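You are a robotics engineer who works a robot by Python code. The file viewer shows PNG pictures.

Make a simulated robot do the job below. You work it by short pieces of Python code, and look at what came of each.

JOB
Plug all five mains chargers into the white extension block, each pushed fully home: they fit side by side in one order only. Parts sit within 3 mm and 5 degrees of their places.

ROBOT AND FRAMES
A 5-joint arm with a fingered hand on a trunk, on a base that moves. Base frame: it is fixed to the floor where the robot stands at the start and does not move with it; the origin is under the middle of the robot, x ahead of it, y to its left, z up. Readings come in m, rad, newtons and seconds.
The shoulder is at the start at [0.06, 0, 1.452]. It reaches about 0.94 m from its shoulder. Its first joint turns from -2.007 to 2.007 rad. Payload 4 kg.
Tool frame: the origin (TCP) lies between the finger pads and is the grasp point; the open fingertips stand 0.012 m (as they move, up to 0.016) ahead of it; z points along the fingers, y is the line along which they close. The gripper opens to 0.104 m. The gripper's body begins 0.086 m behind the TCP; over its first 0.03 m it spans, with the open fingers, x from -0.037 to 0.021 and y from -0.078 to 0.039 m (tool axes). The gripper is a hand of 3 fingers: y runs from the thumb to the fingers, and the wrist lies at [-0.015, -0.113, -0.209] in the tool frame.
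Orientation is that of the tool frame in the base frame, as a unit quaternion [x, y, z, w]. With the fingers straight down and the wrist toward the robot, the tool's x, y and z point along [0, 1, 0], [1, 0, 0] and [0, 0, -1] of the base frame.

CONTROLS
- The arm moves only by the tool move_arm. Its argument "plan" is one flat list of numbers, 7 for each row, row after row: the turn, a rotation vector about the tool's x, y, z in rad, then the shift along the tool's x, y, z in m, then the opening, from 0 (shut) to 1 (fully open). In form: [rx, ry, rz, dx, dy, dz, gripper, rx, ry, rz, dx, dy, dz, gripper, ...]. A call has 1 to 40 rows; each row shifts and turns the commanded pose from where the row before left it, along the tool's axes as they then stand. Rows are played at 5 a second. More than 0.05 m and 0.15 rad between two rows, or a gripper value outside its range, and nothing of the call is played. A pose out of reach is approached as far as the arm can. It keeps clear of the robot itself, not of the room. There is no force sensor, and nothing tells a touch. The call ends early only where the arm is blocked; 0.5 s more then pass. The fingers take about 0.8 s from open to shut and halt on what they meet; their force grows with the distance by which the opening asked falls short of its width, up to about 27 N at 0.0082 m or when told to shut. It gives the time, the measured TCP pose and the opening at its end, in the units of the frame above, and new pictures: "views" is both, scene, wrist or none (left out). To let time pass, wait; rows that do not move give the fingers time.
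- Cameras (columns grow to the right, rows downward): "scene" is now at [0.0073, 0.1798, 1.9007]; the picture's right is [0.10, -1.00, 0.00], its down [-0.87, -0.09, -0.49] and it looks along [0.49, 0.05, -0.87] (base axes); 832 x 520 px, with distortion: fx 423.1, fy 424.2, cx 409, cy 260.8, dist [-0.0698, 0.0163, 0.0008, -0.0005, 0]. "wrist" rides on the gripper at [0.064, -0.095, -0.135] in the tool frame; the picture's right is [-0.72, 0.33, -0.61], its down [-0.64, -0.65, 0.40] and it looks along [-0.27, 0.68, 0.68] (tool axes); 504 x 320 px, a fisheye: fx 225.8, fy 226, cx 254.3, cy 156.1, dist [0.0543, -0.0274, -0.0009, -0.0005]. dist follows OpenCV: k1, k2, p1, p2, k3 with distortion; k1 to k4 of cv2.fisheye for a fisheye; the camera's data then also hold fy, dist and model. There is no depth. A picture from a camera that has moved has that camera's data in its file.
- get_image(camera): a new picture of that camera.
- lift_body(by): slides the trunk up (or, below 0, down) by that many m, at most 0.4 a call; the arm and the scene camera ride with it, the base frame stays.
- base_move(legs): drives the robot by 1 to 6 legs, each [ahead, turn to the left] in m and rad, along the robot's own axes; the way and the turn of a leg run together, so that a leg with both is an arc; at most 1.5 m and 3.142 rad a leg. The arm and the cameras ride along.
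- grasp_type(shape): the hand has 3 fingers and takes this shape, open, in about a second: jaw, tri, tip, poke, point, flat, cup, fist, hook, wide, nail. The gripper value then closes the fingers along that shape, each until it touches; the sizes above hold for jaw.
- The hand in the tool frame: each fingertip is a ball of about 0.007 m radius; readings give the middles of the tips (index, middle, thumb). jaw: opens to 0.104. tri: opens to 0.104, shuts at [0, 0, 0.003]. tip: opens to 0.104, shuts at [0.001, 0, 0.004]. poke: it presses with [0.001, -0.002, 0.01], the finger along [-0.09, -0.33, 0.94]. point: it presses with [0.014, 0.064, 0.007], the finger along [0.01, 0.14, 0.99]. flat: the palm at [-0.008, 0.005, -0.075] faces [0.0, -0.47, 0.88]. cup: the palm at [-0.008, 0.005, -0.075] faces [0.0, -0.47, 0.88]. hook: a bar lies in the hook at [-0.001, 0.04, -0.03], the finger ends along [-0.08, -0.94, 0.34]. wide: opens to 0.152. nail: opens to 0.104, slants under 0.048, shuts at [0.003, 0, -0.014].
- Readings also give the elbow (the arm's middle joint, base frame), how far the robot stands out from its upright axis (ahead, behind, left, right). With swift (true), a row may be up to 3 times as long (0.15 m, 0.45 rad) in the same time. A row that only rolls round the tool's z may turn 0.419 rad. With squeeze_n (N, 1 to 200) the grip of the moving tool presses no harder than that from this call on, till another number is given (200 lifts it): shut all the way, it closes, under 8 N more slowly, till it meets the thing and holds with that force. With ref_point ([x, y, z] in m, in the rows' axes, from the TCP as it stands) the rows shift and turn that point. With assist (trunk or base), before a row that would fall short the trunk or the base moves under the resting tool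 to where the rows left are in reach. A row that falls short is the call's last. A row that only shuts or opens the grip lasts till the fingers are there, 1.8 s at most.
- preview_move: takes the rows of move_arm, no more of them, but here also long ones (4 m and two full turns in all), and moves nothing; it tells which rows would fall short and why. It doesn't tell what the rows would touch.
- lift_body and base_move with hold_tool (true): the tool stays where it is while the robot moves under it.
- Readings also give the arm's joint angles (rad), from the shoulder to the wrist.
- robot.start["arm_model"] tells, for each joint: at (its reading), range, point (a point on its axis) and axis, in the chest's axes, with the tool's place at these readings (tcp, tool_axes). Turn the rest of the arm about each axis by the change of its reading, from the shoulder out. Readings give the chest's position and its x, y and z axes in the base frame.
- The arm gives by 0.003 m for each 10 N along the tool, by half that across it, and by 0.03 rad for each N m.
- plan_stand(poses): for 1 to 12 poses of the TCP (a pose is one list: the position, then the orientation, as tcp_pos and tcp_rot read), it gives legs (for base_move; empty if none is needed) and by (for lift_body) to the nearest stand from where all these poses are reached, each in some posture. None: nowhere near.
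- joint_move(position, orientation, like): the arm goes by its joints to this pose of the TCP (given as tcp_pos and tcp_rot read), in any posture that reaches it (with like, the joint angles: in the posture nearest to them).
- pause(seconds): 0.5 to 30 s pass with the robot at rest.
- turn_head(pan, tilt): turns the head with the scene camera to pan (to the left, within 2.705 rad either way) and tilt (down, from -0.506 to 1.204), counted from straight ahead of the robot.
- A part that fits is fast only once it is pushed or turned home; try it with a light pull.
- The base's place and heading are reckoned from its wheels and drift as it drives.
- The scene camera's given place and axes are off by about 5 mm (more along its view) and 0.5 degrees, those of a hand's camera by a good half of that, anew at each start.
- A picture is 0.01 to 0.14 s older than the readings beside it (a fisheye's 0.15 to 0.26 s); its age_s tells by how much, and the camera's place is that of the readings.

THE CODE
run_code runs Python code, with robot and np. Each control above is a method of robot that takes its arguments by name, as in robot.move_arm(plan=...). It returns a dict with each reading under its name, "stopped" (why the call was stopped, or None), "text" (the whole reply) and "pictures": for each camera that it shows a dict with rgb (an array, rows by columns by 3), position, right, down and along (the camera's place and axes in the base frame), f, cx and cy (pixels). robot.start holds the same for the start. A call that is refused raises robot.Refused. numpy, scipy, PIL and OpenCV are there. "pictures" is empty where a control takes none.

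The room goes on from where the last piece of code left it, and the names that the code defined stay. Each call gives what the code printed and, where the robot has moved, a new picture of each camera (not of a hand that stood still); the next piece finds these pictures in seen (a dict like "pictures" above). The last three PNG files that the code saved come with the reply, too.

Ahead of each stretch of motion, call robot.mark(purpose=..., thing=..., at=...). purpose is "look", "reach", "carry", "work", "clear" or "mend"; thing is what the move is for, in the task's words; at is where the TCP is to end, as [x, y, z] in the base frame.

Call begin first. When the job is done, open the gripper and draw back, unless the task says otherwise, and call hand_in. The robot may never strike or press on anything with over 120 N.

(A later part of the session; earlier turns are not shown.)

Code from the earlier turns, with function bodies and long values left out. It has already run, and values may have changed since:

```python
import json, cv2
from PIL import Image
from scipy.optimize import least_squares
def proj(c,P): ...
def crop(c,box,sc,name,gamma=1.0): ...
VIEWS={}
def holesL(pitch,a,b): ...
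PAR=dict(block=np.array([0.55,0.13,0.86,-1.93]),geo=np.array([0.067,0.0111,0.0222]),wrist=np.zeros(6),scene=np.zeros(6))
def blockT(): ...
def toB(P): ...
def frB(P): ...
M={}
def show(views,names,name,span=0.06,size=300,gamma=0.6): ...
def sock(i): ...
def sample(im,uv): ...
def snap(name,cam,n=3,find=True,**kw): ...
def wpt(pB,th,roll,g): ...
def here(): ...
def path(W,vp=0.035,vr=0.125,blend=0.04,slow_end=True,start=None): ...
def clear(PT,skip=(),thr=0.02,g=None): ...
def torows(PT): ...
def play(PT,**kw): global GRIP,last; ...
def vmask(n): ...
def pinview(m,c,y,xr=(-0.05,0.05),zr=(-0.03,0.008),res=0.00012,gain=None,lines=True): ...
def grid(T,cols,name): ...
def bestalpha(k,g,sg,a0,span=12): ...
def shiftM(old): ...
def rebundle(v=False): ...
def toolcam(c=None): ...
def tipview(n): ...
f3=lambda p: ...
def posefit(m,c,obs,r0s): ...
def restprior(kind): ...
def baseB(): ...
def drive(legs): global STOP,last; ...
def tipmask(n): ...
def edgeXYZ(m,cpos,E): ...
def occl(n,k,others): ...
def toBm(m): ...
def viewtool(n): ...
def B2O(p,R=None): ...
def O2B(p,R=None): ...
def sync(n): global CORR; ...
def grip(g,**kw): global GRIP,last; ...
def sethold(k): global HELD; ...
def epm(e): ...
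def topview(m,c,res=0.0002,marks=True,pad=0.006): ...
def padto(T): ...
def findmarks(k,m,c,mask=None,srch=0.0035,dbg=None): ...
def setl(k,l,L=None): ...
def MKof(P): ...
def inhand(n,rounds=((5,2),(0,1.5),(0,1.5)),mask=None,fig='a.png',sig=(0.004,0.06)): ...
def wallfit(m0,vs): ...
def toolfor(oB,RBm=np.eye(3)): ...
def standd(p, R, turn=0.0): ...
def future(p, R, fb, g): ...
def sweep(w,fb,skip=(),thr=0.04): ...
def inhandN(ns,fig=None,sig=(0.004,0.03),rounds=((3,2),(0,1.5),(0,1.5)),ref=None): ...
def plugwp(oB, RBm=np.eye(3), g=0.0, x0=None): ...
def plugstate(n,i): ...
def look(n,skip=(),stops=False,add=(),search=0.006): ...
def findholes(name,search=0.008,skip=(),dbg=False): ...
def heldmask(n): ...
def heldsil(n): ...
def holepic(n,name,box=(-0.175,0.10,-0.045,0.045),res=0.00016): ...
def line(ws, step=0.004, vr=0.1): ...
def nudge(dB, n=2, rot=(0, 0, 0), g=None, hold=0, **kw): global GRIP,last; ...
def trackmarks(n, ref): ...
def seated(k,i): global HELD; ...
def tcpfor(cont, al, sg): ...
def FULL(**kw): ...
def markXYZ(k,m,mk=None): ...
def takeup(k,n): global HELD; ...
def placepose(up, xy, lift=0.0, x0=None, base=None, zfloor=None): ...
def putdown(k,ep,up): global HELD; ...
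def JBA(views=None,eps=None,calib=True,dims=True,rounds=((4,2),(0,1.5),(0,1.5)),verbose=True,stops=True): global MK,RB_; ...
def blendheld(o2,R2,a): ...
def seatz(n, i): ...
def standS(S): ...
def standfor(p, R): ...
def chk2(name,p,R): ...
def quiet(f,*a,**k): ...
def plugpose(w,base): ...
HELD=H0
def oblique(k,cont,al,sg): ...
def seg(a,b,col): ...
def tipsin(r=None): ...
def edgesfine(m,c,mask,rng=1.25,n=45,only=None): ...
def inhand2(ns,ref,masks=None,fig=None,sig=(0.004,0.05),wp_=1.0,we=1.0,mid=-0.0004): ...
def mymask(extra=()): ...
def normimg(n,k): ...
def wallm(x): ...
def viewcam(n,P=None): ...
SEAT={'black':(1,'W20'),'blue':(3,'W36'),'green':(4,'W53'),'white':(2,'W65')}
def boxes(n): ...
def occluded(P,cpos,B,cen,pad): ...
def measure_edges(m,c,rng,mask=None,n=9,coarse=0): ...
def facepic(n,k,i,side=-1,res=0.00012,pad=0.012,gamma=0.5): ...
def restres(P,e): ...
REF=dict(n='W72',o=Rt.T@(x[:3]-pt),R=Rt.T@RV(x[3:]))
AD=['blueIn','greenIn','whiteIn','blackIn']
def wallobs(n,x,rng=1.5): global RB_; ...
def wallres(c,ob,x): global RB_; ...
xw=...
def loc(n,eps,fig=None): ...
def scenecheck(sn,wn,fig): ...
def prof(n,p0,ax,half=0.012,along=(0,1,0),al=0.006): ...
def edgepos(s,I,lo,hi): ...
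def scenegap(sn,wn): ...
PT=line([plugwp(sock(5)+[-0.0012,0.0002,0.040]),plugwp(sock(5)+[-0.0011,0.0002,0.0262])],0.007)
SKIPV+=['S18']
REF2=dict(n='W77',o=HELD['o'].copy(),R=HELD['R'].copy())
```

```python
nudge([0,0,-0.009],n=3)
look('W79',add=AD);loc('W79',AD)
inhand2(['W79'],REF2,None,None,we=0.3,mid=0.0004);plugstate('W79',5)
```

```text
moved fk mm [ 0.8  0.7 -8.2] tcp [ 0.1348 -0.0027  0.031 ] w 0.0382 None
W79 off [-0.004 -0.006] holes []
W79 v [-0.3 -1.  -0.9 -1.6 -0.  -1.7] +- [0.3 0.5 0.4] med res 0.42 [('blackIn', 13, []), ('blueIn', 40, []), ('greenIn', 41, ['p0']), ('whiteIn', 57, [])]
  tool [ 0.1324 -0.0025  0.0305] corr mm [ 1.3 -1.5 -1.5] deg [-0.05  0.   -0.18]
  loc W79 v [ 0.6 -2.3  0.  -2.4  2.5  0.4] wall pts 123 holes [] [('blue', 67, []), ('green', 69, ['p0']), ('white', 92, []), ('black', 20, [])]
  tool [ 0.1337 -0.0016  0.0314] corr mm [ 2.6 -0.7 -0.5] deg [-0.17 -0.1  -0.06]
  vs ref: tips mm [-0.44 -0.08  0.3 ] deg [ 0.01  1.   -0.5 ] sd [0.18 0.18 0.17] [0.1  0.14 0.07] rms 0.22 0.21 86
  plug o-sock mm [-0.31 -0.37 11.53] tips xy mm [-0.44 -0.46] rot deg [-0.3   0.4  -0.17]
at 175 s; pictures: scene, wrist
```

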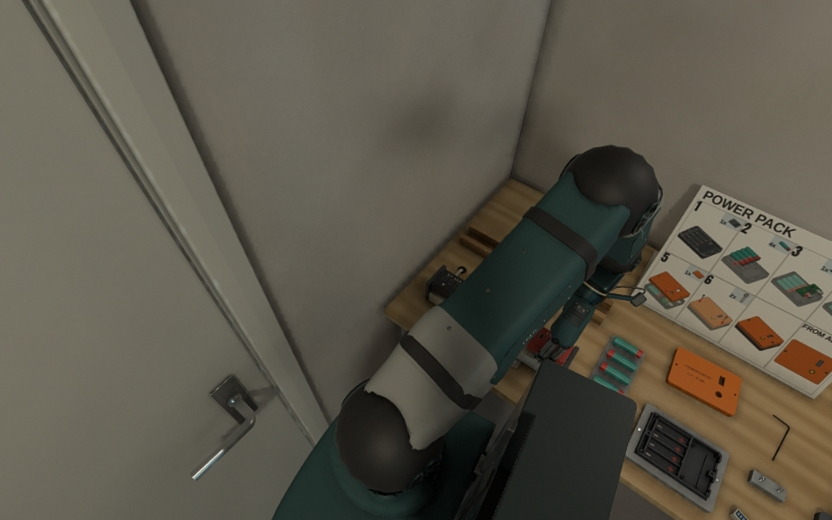

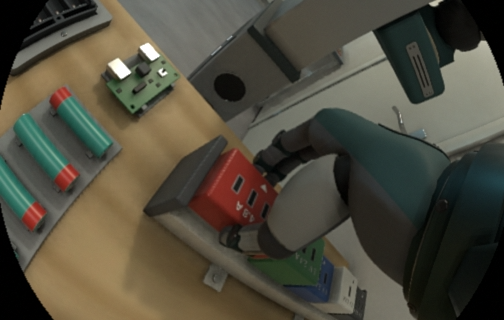

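```python
nudge([0,0,-0.0205],n=5)
look('W80',add=AD);loc('W80',AD,'a.png')
inhand2(['W80'],REF2,None,None,we=0.1,mid=0.0004);seatz('W80',5);tipsin()
```

```text
moved fk mm [  0.5  -1.8 -11.7] tcp [ 0.1342 -0.0027  0.0201] w 0.0392 None
W80 off [0.006  0.0025] holes []
W80 v [-1.1 -1.3 -1.4 -1.8  0.3 -0. ] +- [0.3 0.5 0.4] med res 0.44 [('blackIn', 12, []), ('blueIn', 39, []), ('greenIn', 39, ['p0']), ('whiteIn', 58, [])]
  tool [ 0.1327 -0.0026  0.0179] corr mm [ 1.1  0.  -2.4] deg [ 0.09 -0.07 -0.17]
  loc W80 v [-0.9 -2.8 -0.8 -1.7  2.1  0.4] wall pts 93 holes [] [('blue', 64, []), ('green', 68, ['p0']), ('white', 95, []), ('black', 19, [])]
  tool [ 0.1342 -0.0021  0.0186] corr mm [ 2.6  0.6 -1.6] deg [ 0.   -0.1  -0.15]
  vs ref: tips mm [-0.59  0.32  2.16] deg [-0.21  0.59 -0.26] sd [0.21 0.2  0.18] [0.11 0.15 0.08] rms 0.26 0.07 119
  plug o-sock mm [-0.1  -0.31  0.56] tips xy mm [-0.09 -0.42] rot deg [-0.35 -0.01 -0.  ]
   along the ray to v=0: x 0.01 z 0.71 mm
  tips in plug mm [[7.3, -29.1, 13.5], [-9.2, -28.4, 15.2], [1.8, 30.1, 14.8]]
at 177 s; pictures: scene, wrist, a.png
```

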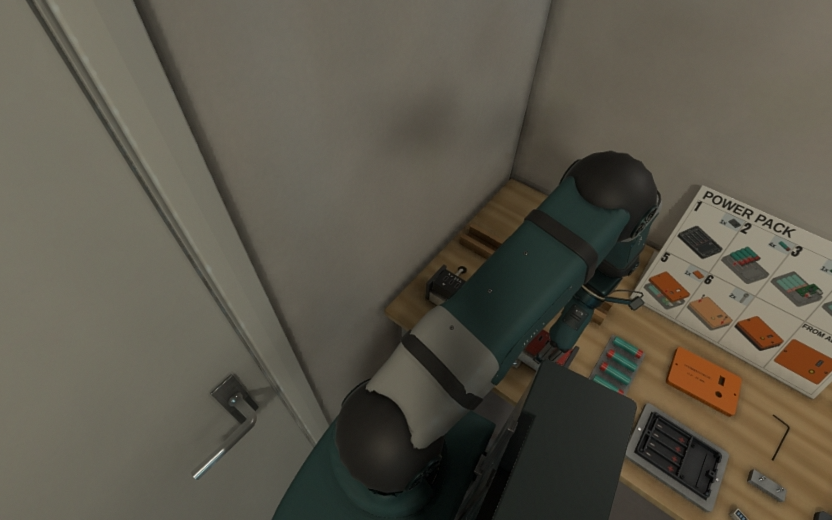

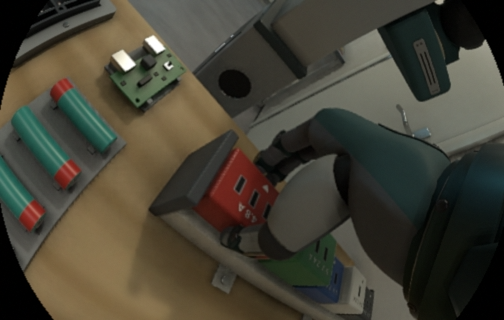

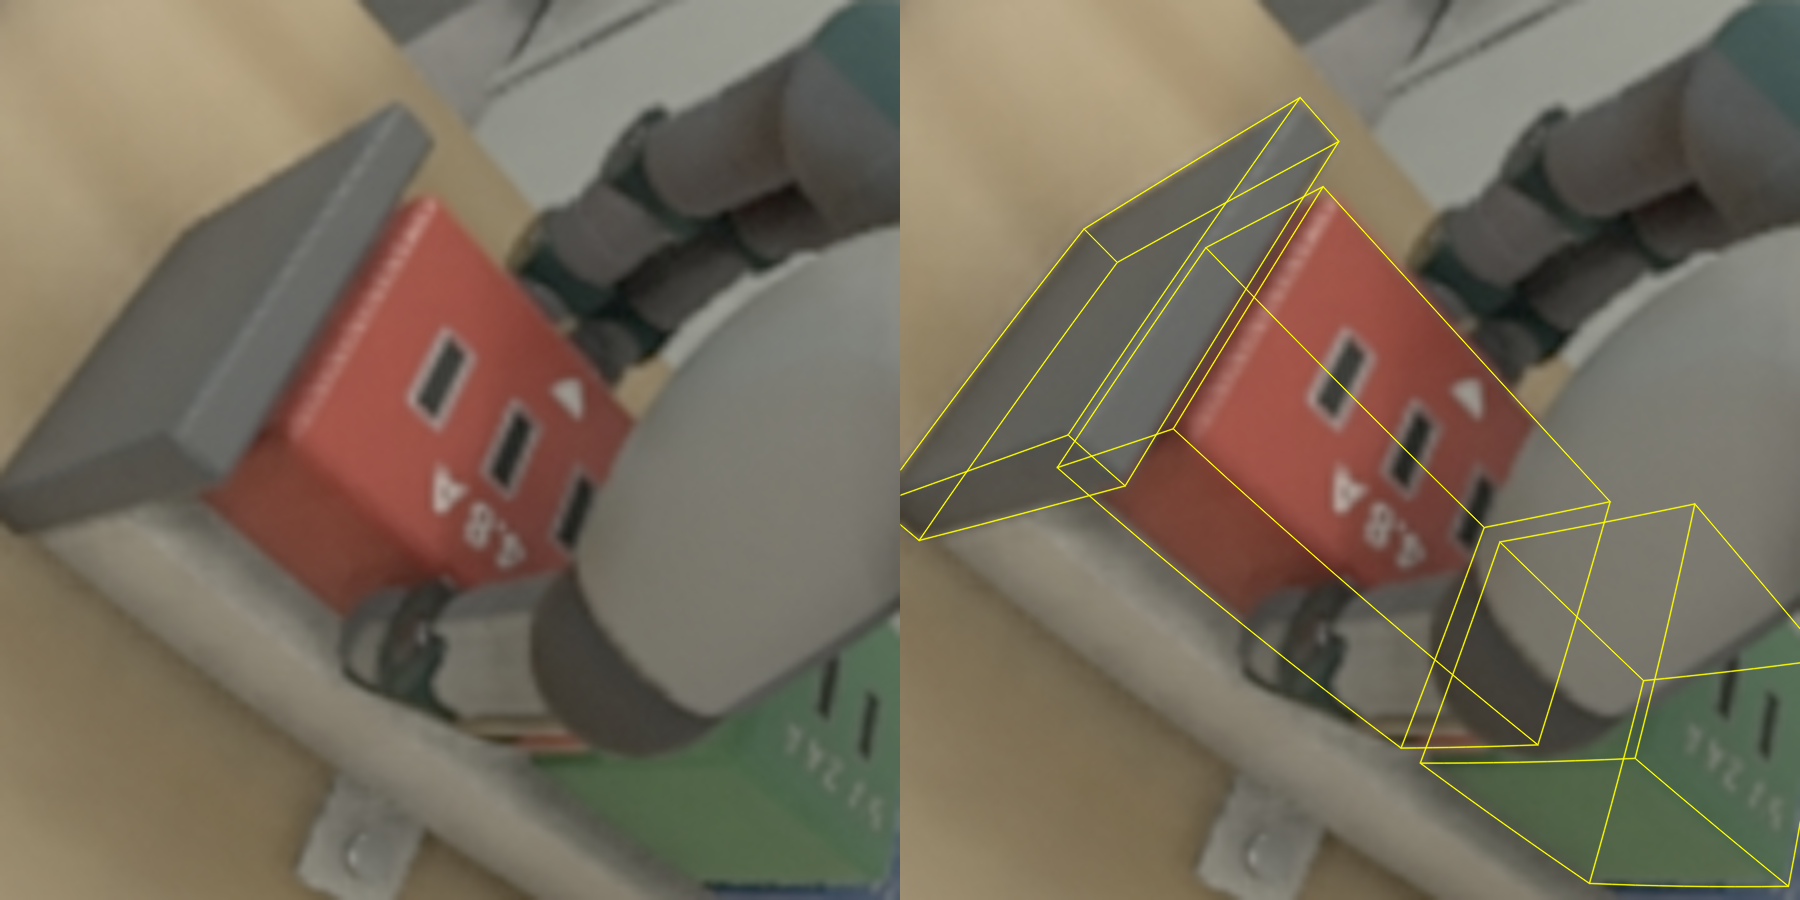

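```python
nudge([0,0,-0.0025],n=1)
look('W81',add=AD);loc('W81',AD)
inhand2(['W81'],REF2,None,None,we=0.1,mid=0.0004);seatz('W81',5);tipsin()
```

```text
moved fk mm [ 0.6 -0.4 -1.3] tcp [ 0.1343 -0.0022  0.0173] w 0.0399 None
W81 off [-0.001 -0.006] holes []
W81 v [-0.6 -1.  -0.7 -1.1 -0.1 -1.2] +- [0.3 0.5 0.4] med res 0.46 [('blackIn', 13, []), ('blueIn', 39, []), ('greenIn', 41, ['p0']), ('whiteIn', 56, [])]
  tool [ 0.1332 -0.0026  0.0173] corr mm [ 0.9  0.5 -1.6] deg [ 0.13 -0.07 -0.1 ]
  loc W81 v [-0.3 -2.4 -0.1 -1.1  2.2 -0.8] wall pts 97 holes [] [('blue', 65, []), ('green', 70, ['p0']), ('white', 93, []), ('black', 21, [])]
  tool [ 0.1345 -0.0021  0.018 ] corr mm [ 2.2  1.  -0.9] deg [ 0.01 -0.12 -0.08]
  vs ref: tips mm [-1.08 -0.07  2.57] deg [-0.35  0.65 -0.13] sd [0.2  0.2  0.18] [0.11 0.15 0.07] rms 0.24 0.07 100
  plug o-sock mm [-0.26 -0.57  0.4 ] tips xy mm [-0.26 -0.7 ] rot deg [-0.42  0.02  0.07]
   along the ray to v=0: x 0.09 z 0.82 mm
  tips in plug mm [[7.7, -28.8, 13.0], [-7.3, -29.0, 16.1], [1.0, 30.0, 14.6]]
at 177 s; pictures: scene, wrist
```

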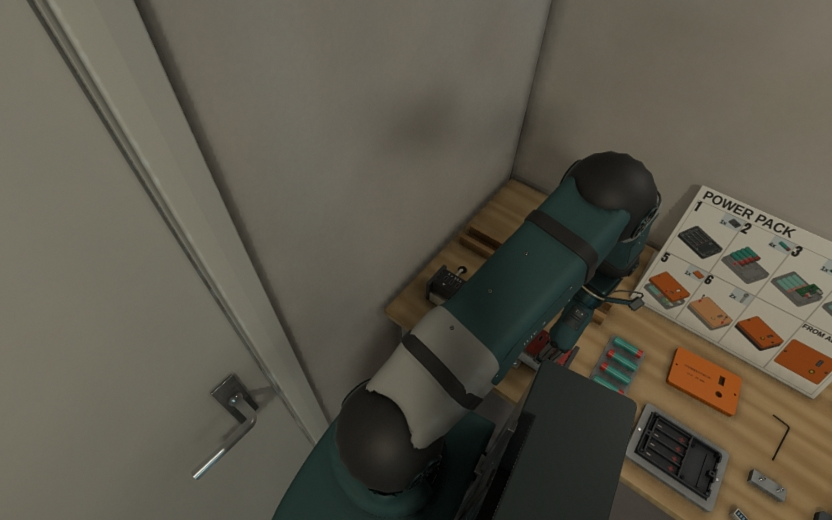

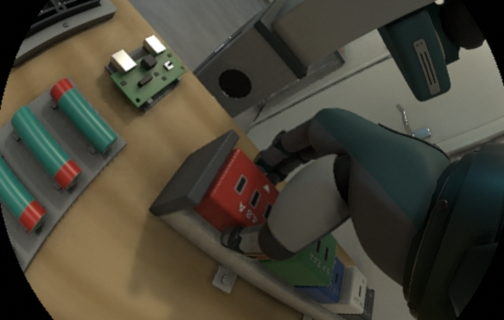

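```python
nudge([0,0,0.0152],n=3)
look('W82',add=AD);loc('W82',AD)
inhand2(['W82'],REF2,None,None,we=0.1,mid=0.0004);seatz('W82',5);tipsin()
```

```text
moved fk mm [-1.7  0.7  1.9] tcp [ 0.1326 -0.001   0.0198] w 0.039 None
W82 off [0.006 0.003] holes []
W82 v [-0.8 -1.7 -1.3 -3.4 -0.1 -2.1] +- [0.3 0.5 0.4] med res 0.46 [('blackIn', 11, []), ('blueIn', 38, []), ('greenIn', 41, ['p0']), ('whiteIn', 57, [])]
  tool [ 0.1327 -0.0025  0.0187] corr mm [ 2.1 -0.1 -2.2] deg [ 0.08 -0.1  -0.26]
  loc W82 v [-0.5 -2.8 -0.6 -4.3  0.8 -1.4] wall pts 107 holes [] [('blue', 66, []), ('green', 69, ['p0']), ('white', 94, []), ('black', 19, [])]
  tool [ 0.1339 -0.002   0.0194] corr mm [ 3.3  0.4 -1.5] deg [ 0.05 -0.17 -0.22]
  vs ref: tips mm [-0.14  0.41  1.46] deg [ 0.01  0.53 -0.25] sd [0.21 0.21 0.19] [0.11 0.16 0.08] rms 0.25 0.06 95
  plug o-sock mm [ 0.03 -0.16  0.64] tips xy mm [ 0.07 -0.21] rot deg [-0.14 -0.12  0.02]
   along the ray to v=0: x 0.06 z 0.75 mm
  tips in plug mm [[7.9, -28.8, 13.4], [-7.6, -29.4, 16.4], [1.5, 30.5, 14.9]]
at 178 s; pictures: scene, wrist
```

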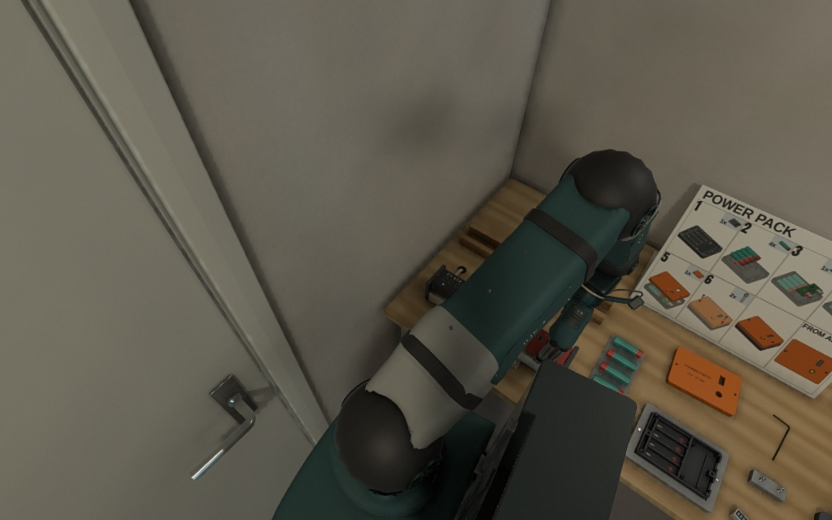

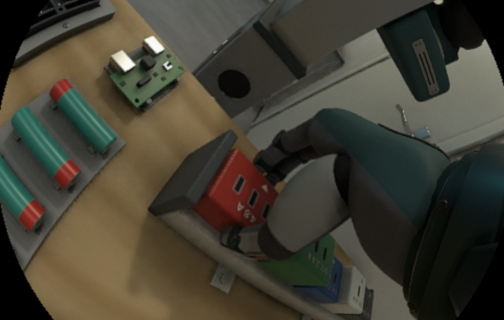

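```python
robot.mark(purpose="clear",thing="red charger",at=[float(x) for x in B2O(np.array([0.125,0.0,0.16]))])
grip(0.68);seated('red',5)
h=here();w0=wpt(O2B(h[:3])+[0.0,0,0.06],h[3],h[4],0.85);w1=wpt(np.array([0.125,0.0,0.16]),h[3],h[4],1.0)
PT=path([w0,w1],vp=0.035);clear(PT,thr=0.03)
pv=robot.preview_move(plan=torows(PT))['text'];print(pv);assert 'every row' in pv
play(PT)
look('W83',add=AD+['redIn']);SEAT['red']=(5,'W80');loc('W83',AD+['redIn'])
snap('S19','scene',4,find=False)
show(['W83'],['red','green','blue','white','black'],'a.png',span=0.055,size=360)
crop(VIEWS['W83']['c'],(90,170,340,320),7,'b.png',0.7)
```

```text
grip 0.0709 [[0.0058, 0.0416, 0.0036], [-0.0097, 0.0417, 0.0037], [0.0004, -0.0446, 0.0039]] None
  rows 6 max ik err 0.0 mm clear: {'block': (28, 'ttip', 0), 'endR': (27, 'ftip', 0), 'red': (12, 'ttip', 0)}
every row is in reach
fingertips at the last pose, as now bent (base frame): [[0.442, 0.013, 1.043], [0.448, 0.028, 1.046], [0.526, -0.01, 1.045]]
  t 180.8 tcpB [0.125  0.0006 0.162 ] miss mm (tcp, fk) [ 0.5 -0.2  2. ] [-0.4 -0.   0.4] rot deg [0.2 0.  0. ] w 0.0952 q [1.888 0.696 1.658 1.449 2.897] chest z 1.2448
W83 off [0.006 0.002] holes []
W83 v [ 0.6 -2.1 -1.6 -4.3  1.6  2.3] +- [0.5 0.3 0.4] med res 0.57 [('blackIn', 29, []), ('blueIn', 22, []), ('greenIn', 48, ['t', 'p1']), ('whiteIn', 55, []), ('redIn', 57, ['t', 'p0', 'p1', 'p2', 'p3'])]
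  tool [0.1244 0.0011 0.1605] corr mm [ 2.5  1.9 -1.5] deg [ 0.14 -0.27  0.07]
  loc W83 v [ 0.9 -2.3 -2.6 -2.3  4.1  1.4] wall pts 105 holes [] [('blue', 37, []), ('green', 56, ['t', 'p1']), ('white', 92, []), ('black', 50, []), ('red', 94, ['t', 'p0', 'p1', 'p2', 'p3'])]
  tool [0.1242 0.0011 0.1598] corr mm [ 2.3  1.9 -2.1] deg [-0.03 -0.21  0.01]
at 186 s; pictures: scene, wrist, a.png, b.png
```

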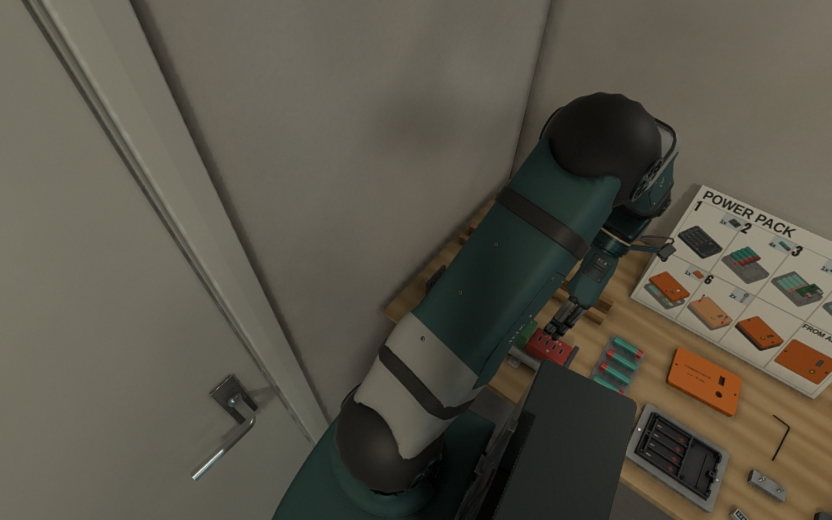

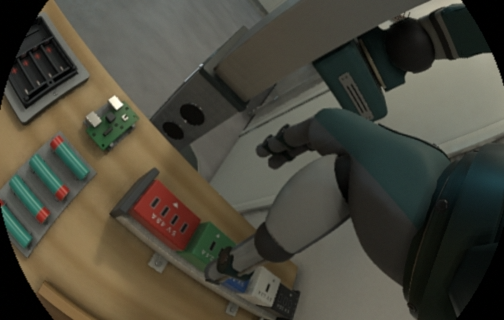

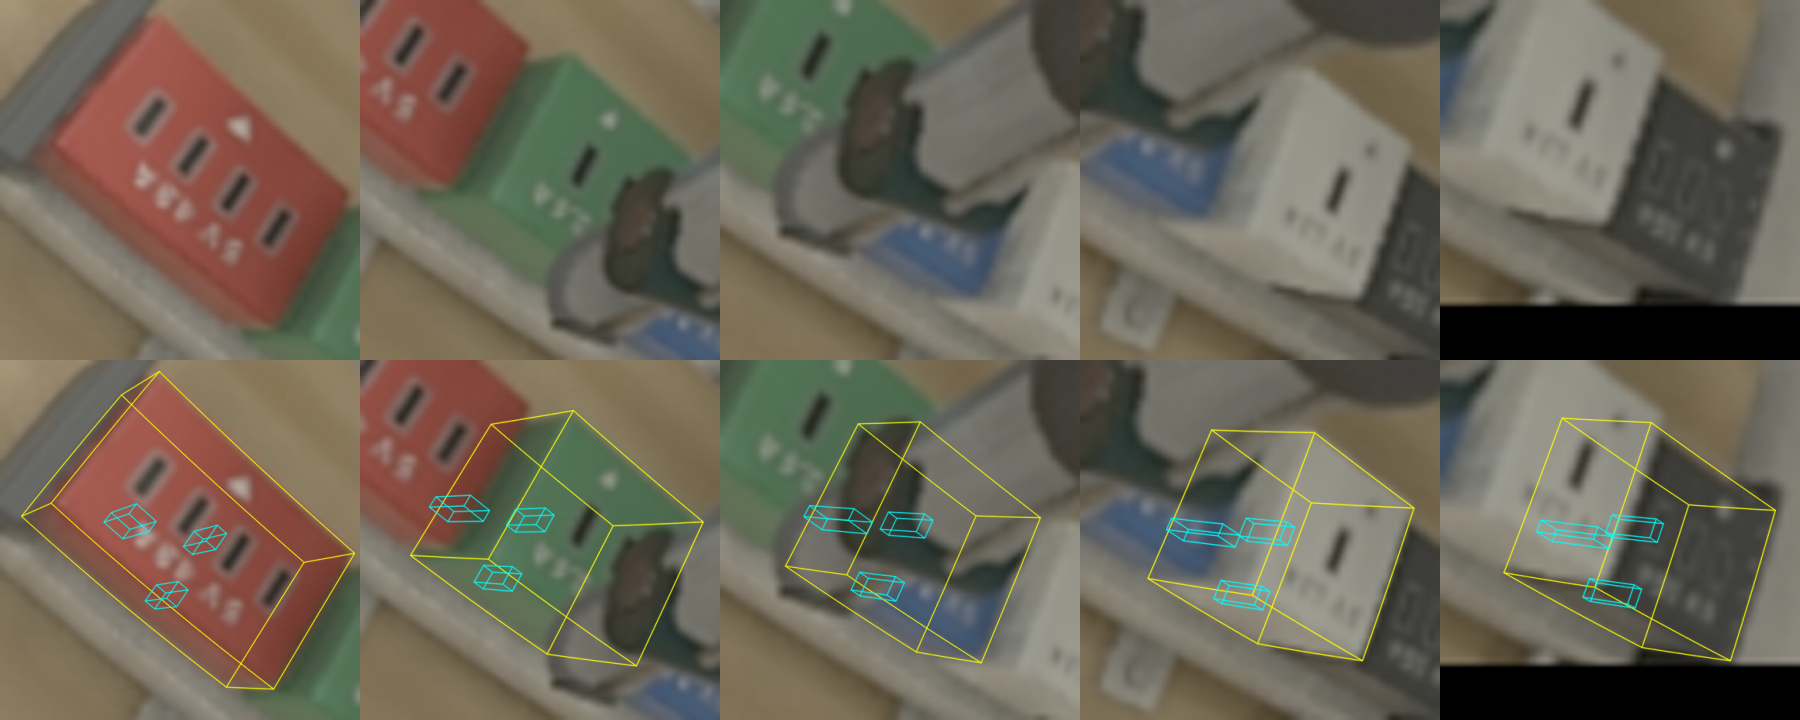

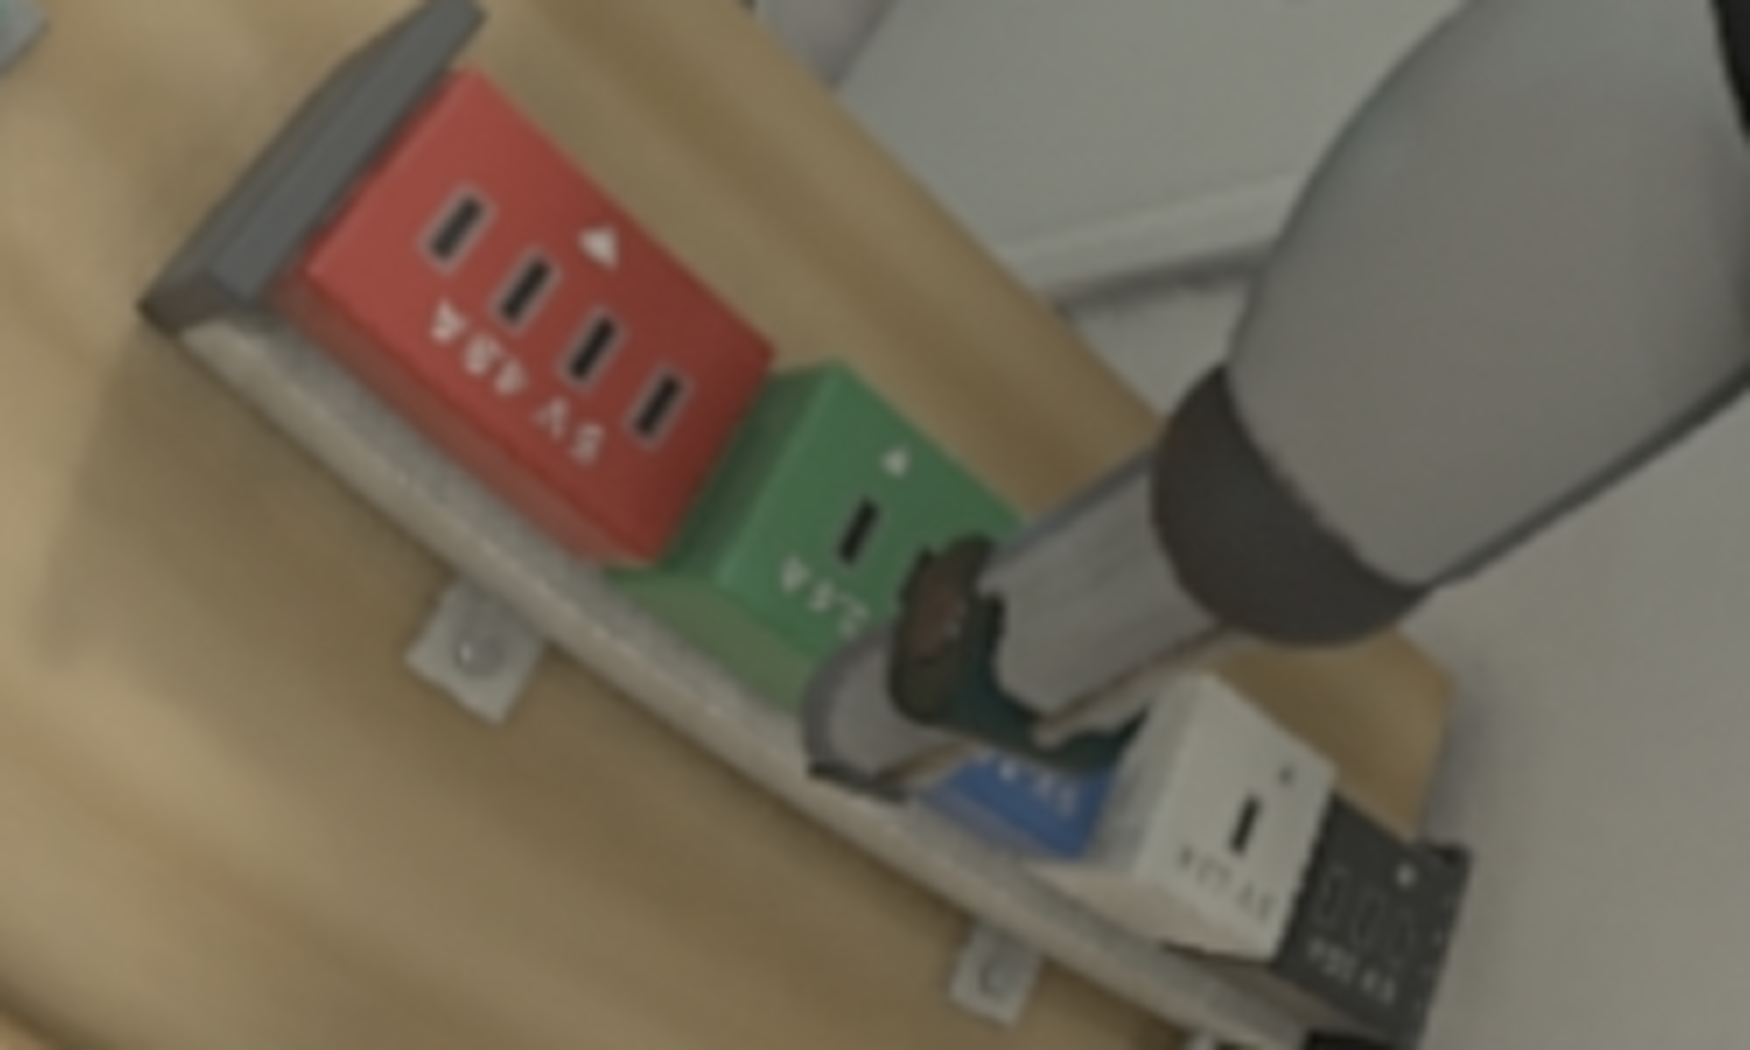

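```python
for k,(i,v) in SEAT.items():
    ns=['W83'] if k=='red' else ['S15','W75','W76','W83'];m=dict(M[k]);m['o']=frB(sock(i));m['R']=blockT()[1].copy()
    OB=[(viewcam(n),measure_edges(m,viewcam(n),2,vmask(n),n=15),findmarks(k,m,viewcam(n),vmask(n))) for n in ns]
    def res(z):
        d=dict(m);d['o']=m['o']+[0,0,z[0]];o=[]
        for c,ob,mk in OB:
            if len(ob[0]): o.append(((proj(c,edgeXYZ(d,c['position'],ob[0])[0])-ob[1])*ob[2]).sum(1)*ob[3]/0.5)
            if mk: D=markXYZ(k,d);o.append(((proj(c,np.array([D[a] for a in mk])@d['R'].T+d['o'])-np.array(list(mk.values())))/0.2).ravel())
        return np.concatenate(o)
    print(k,'height above home mm %.2f'%(1000*least_squares(res,[0.0],x_scale=0.001,loss='cauchy').x[0]))
def plan_(n):
    xs=np.arange(-0.25,1.0,0.0008);ys=np.arange(0.45,-0.14,-0.0008);X,Y=np.meshgrid(xs,ys);o,R=blockT();c=viewcam(n)
    uv=proj(c,np.stack([X.ravel(),Y.ravel(),np.full(X.size,-0.03)],1)@R.T+o).reshape(X.shape+(2,)).astype(np.float32)
    return (255*(cv2.remap(c['rgb'],uv[...,0],uv[...,1],cv2.INTER_CUBIC)/255.)**0.7).astype(np.uint8)
Image.fromarray(np.vstack([plan_('S2'),plan_('S19')])).save('a.png')
```

```text
black height above home mm 0.85
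blue height above home mm -0.15
green height above home mm -0.21
white height above home mm 0.22
red height above home mm 0.23
at 186 s; pictures: a.png
```

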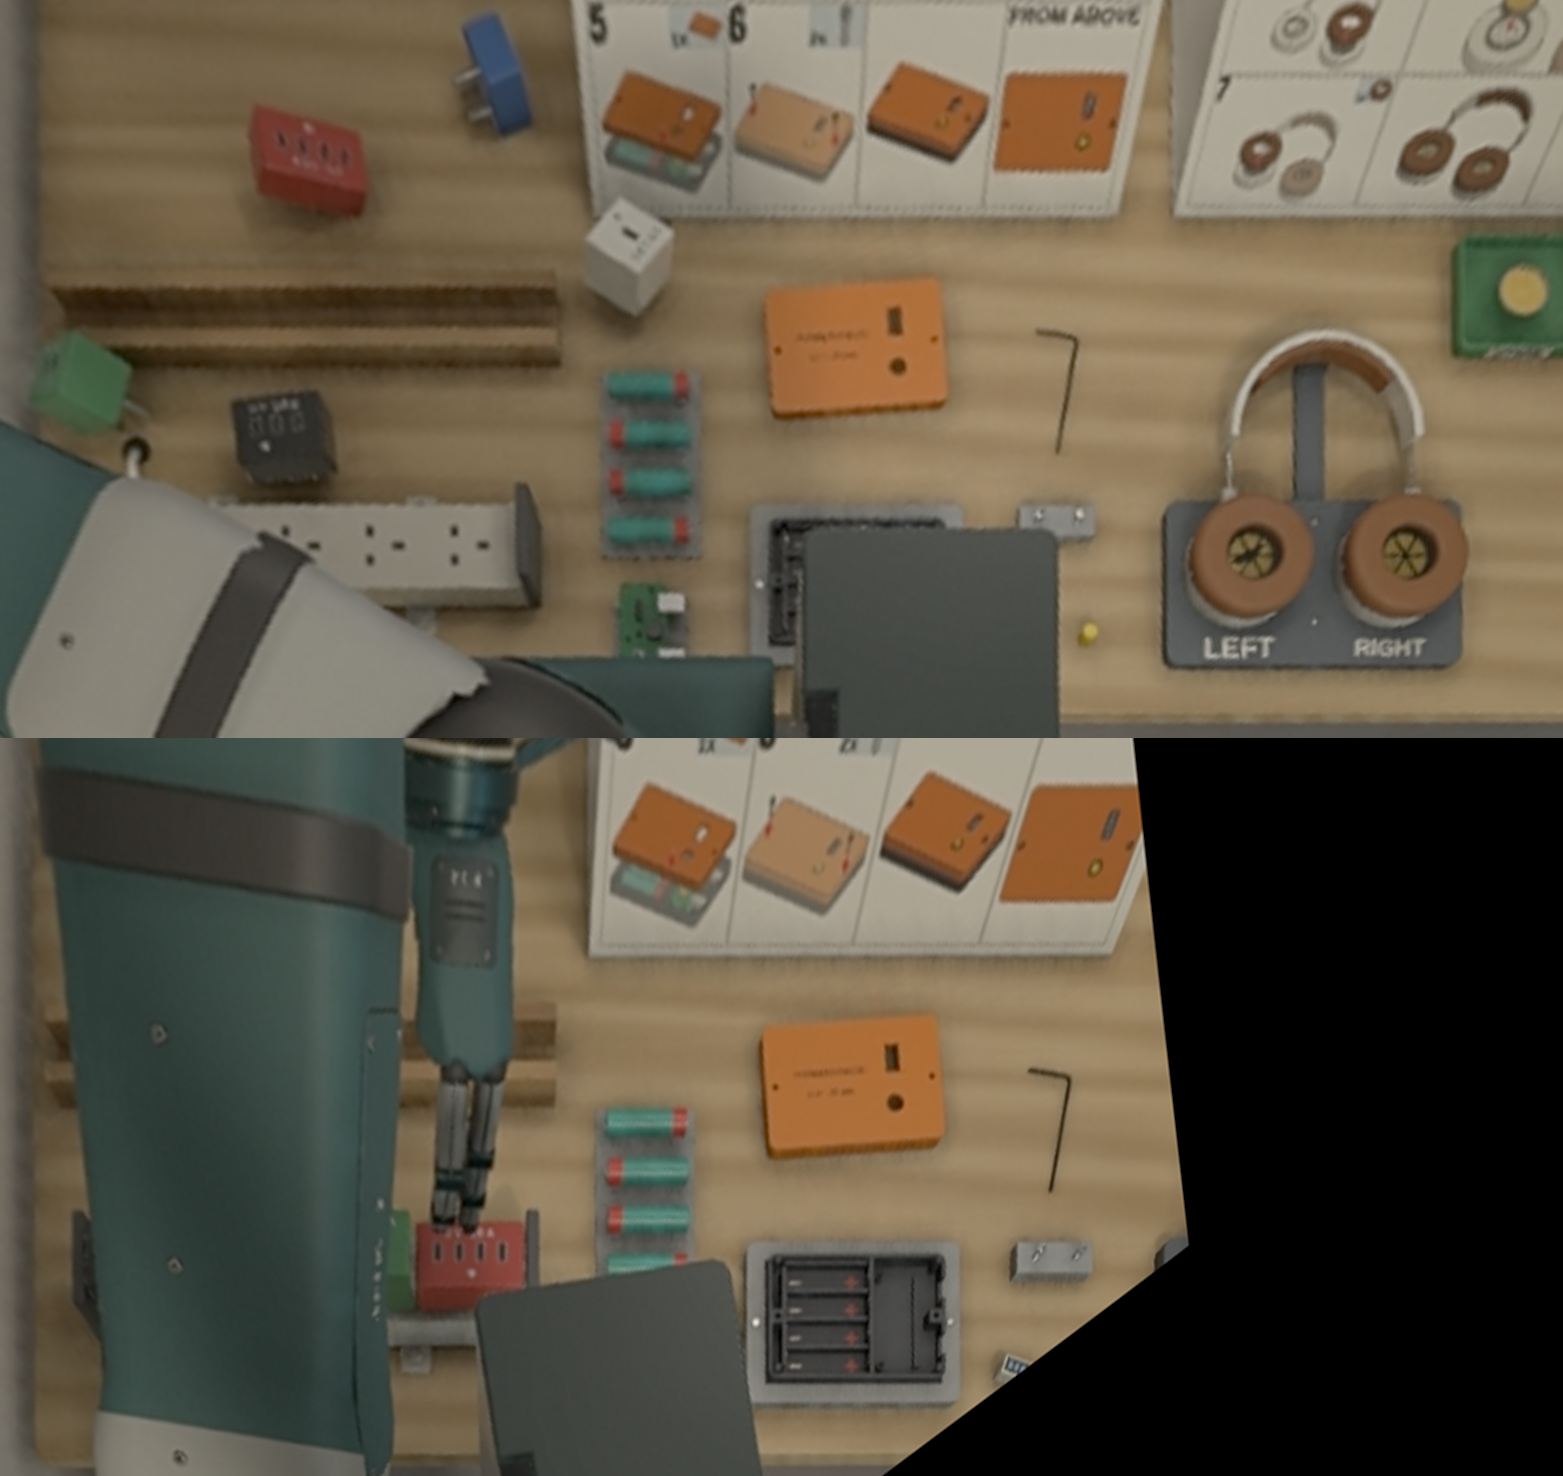

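Request:
hand_in()

```text
Handed in.
```

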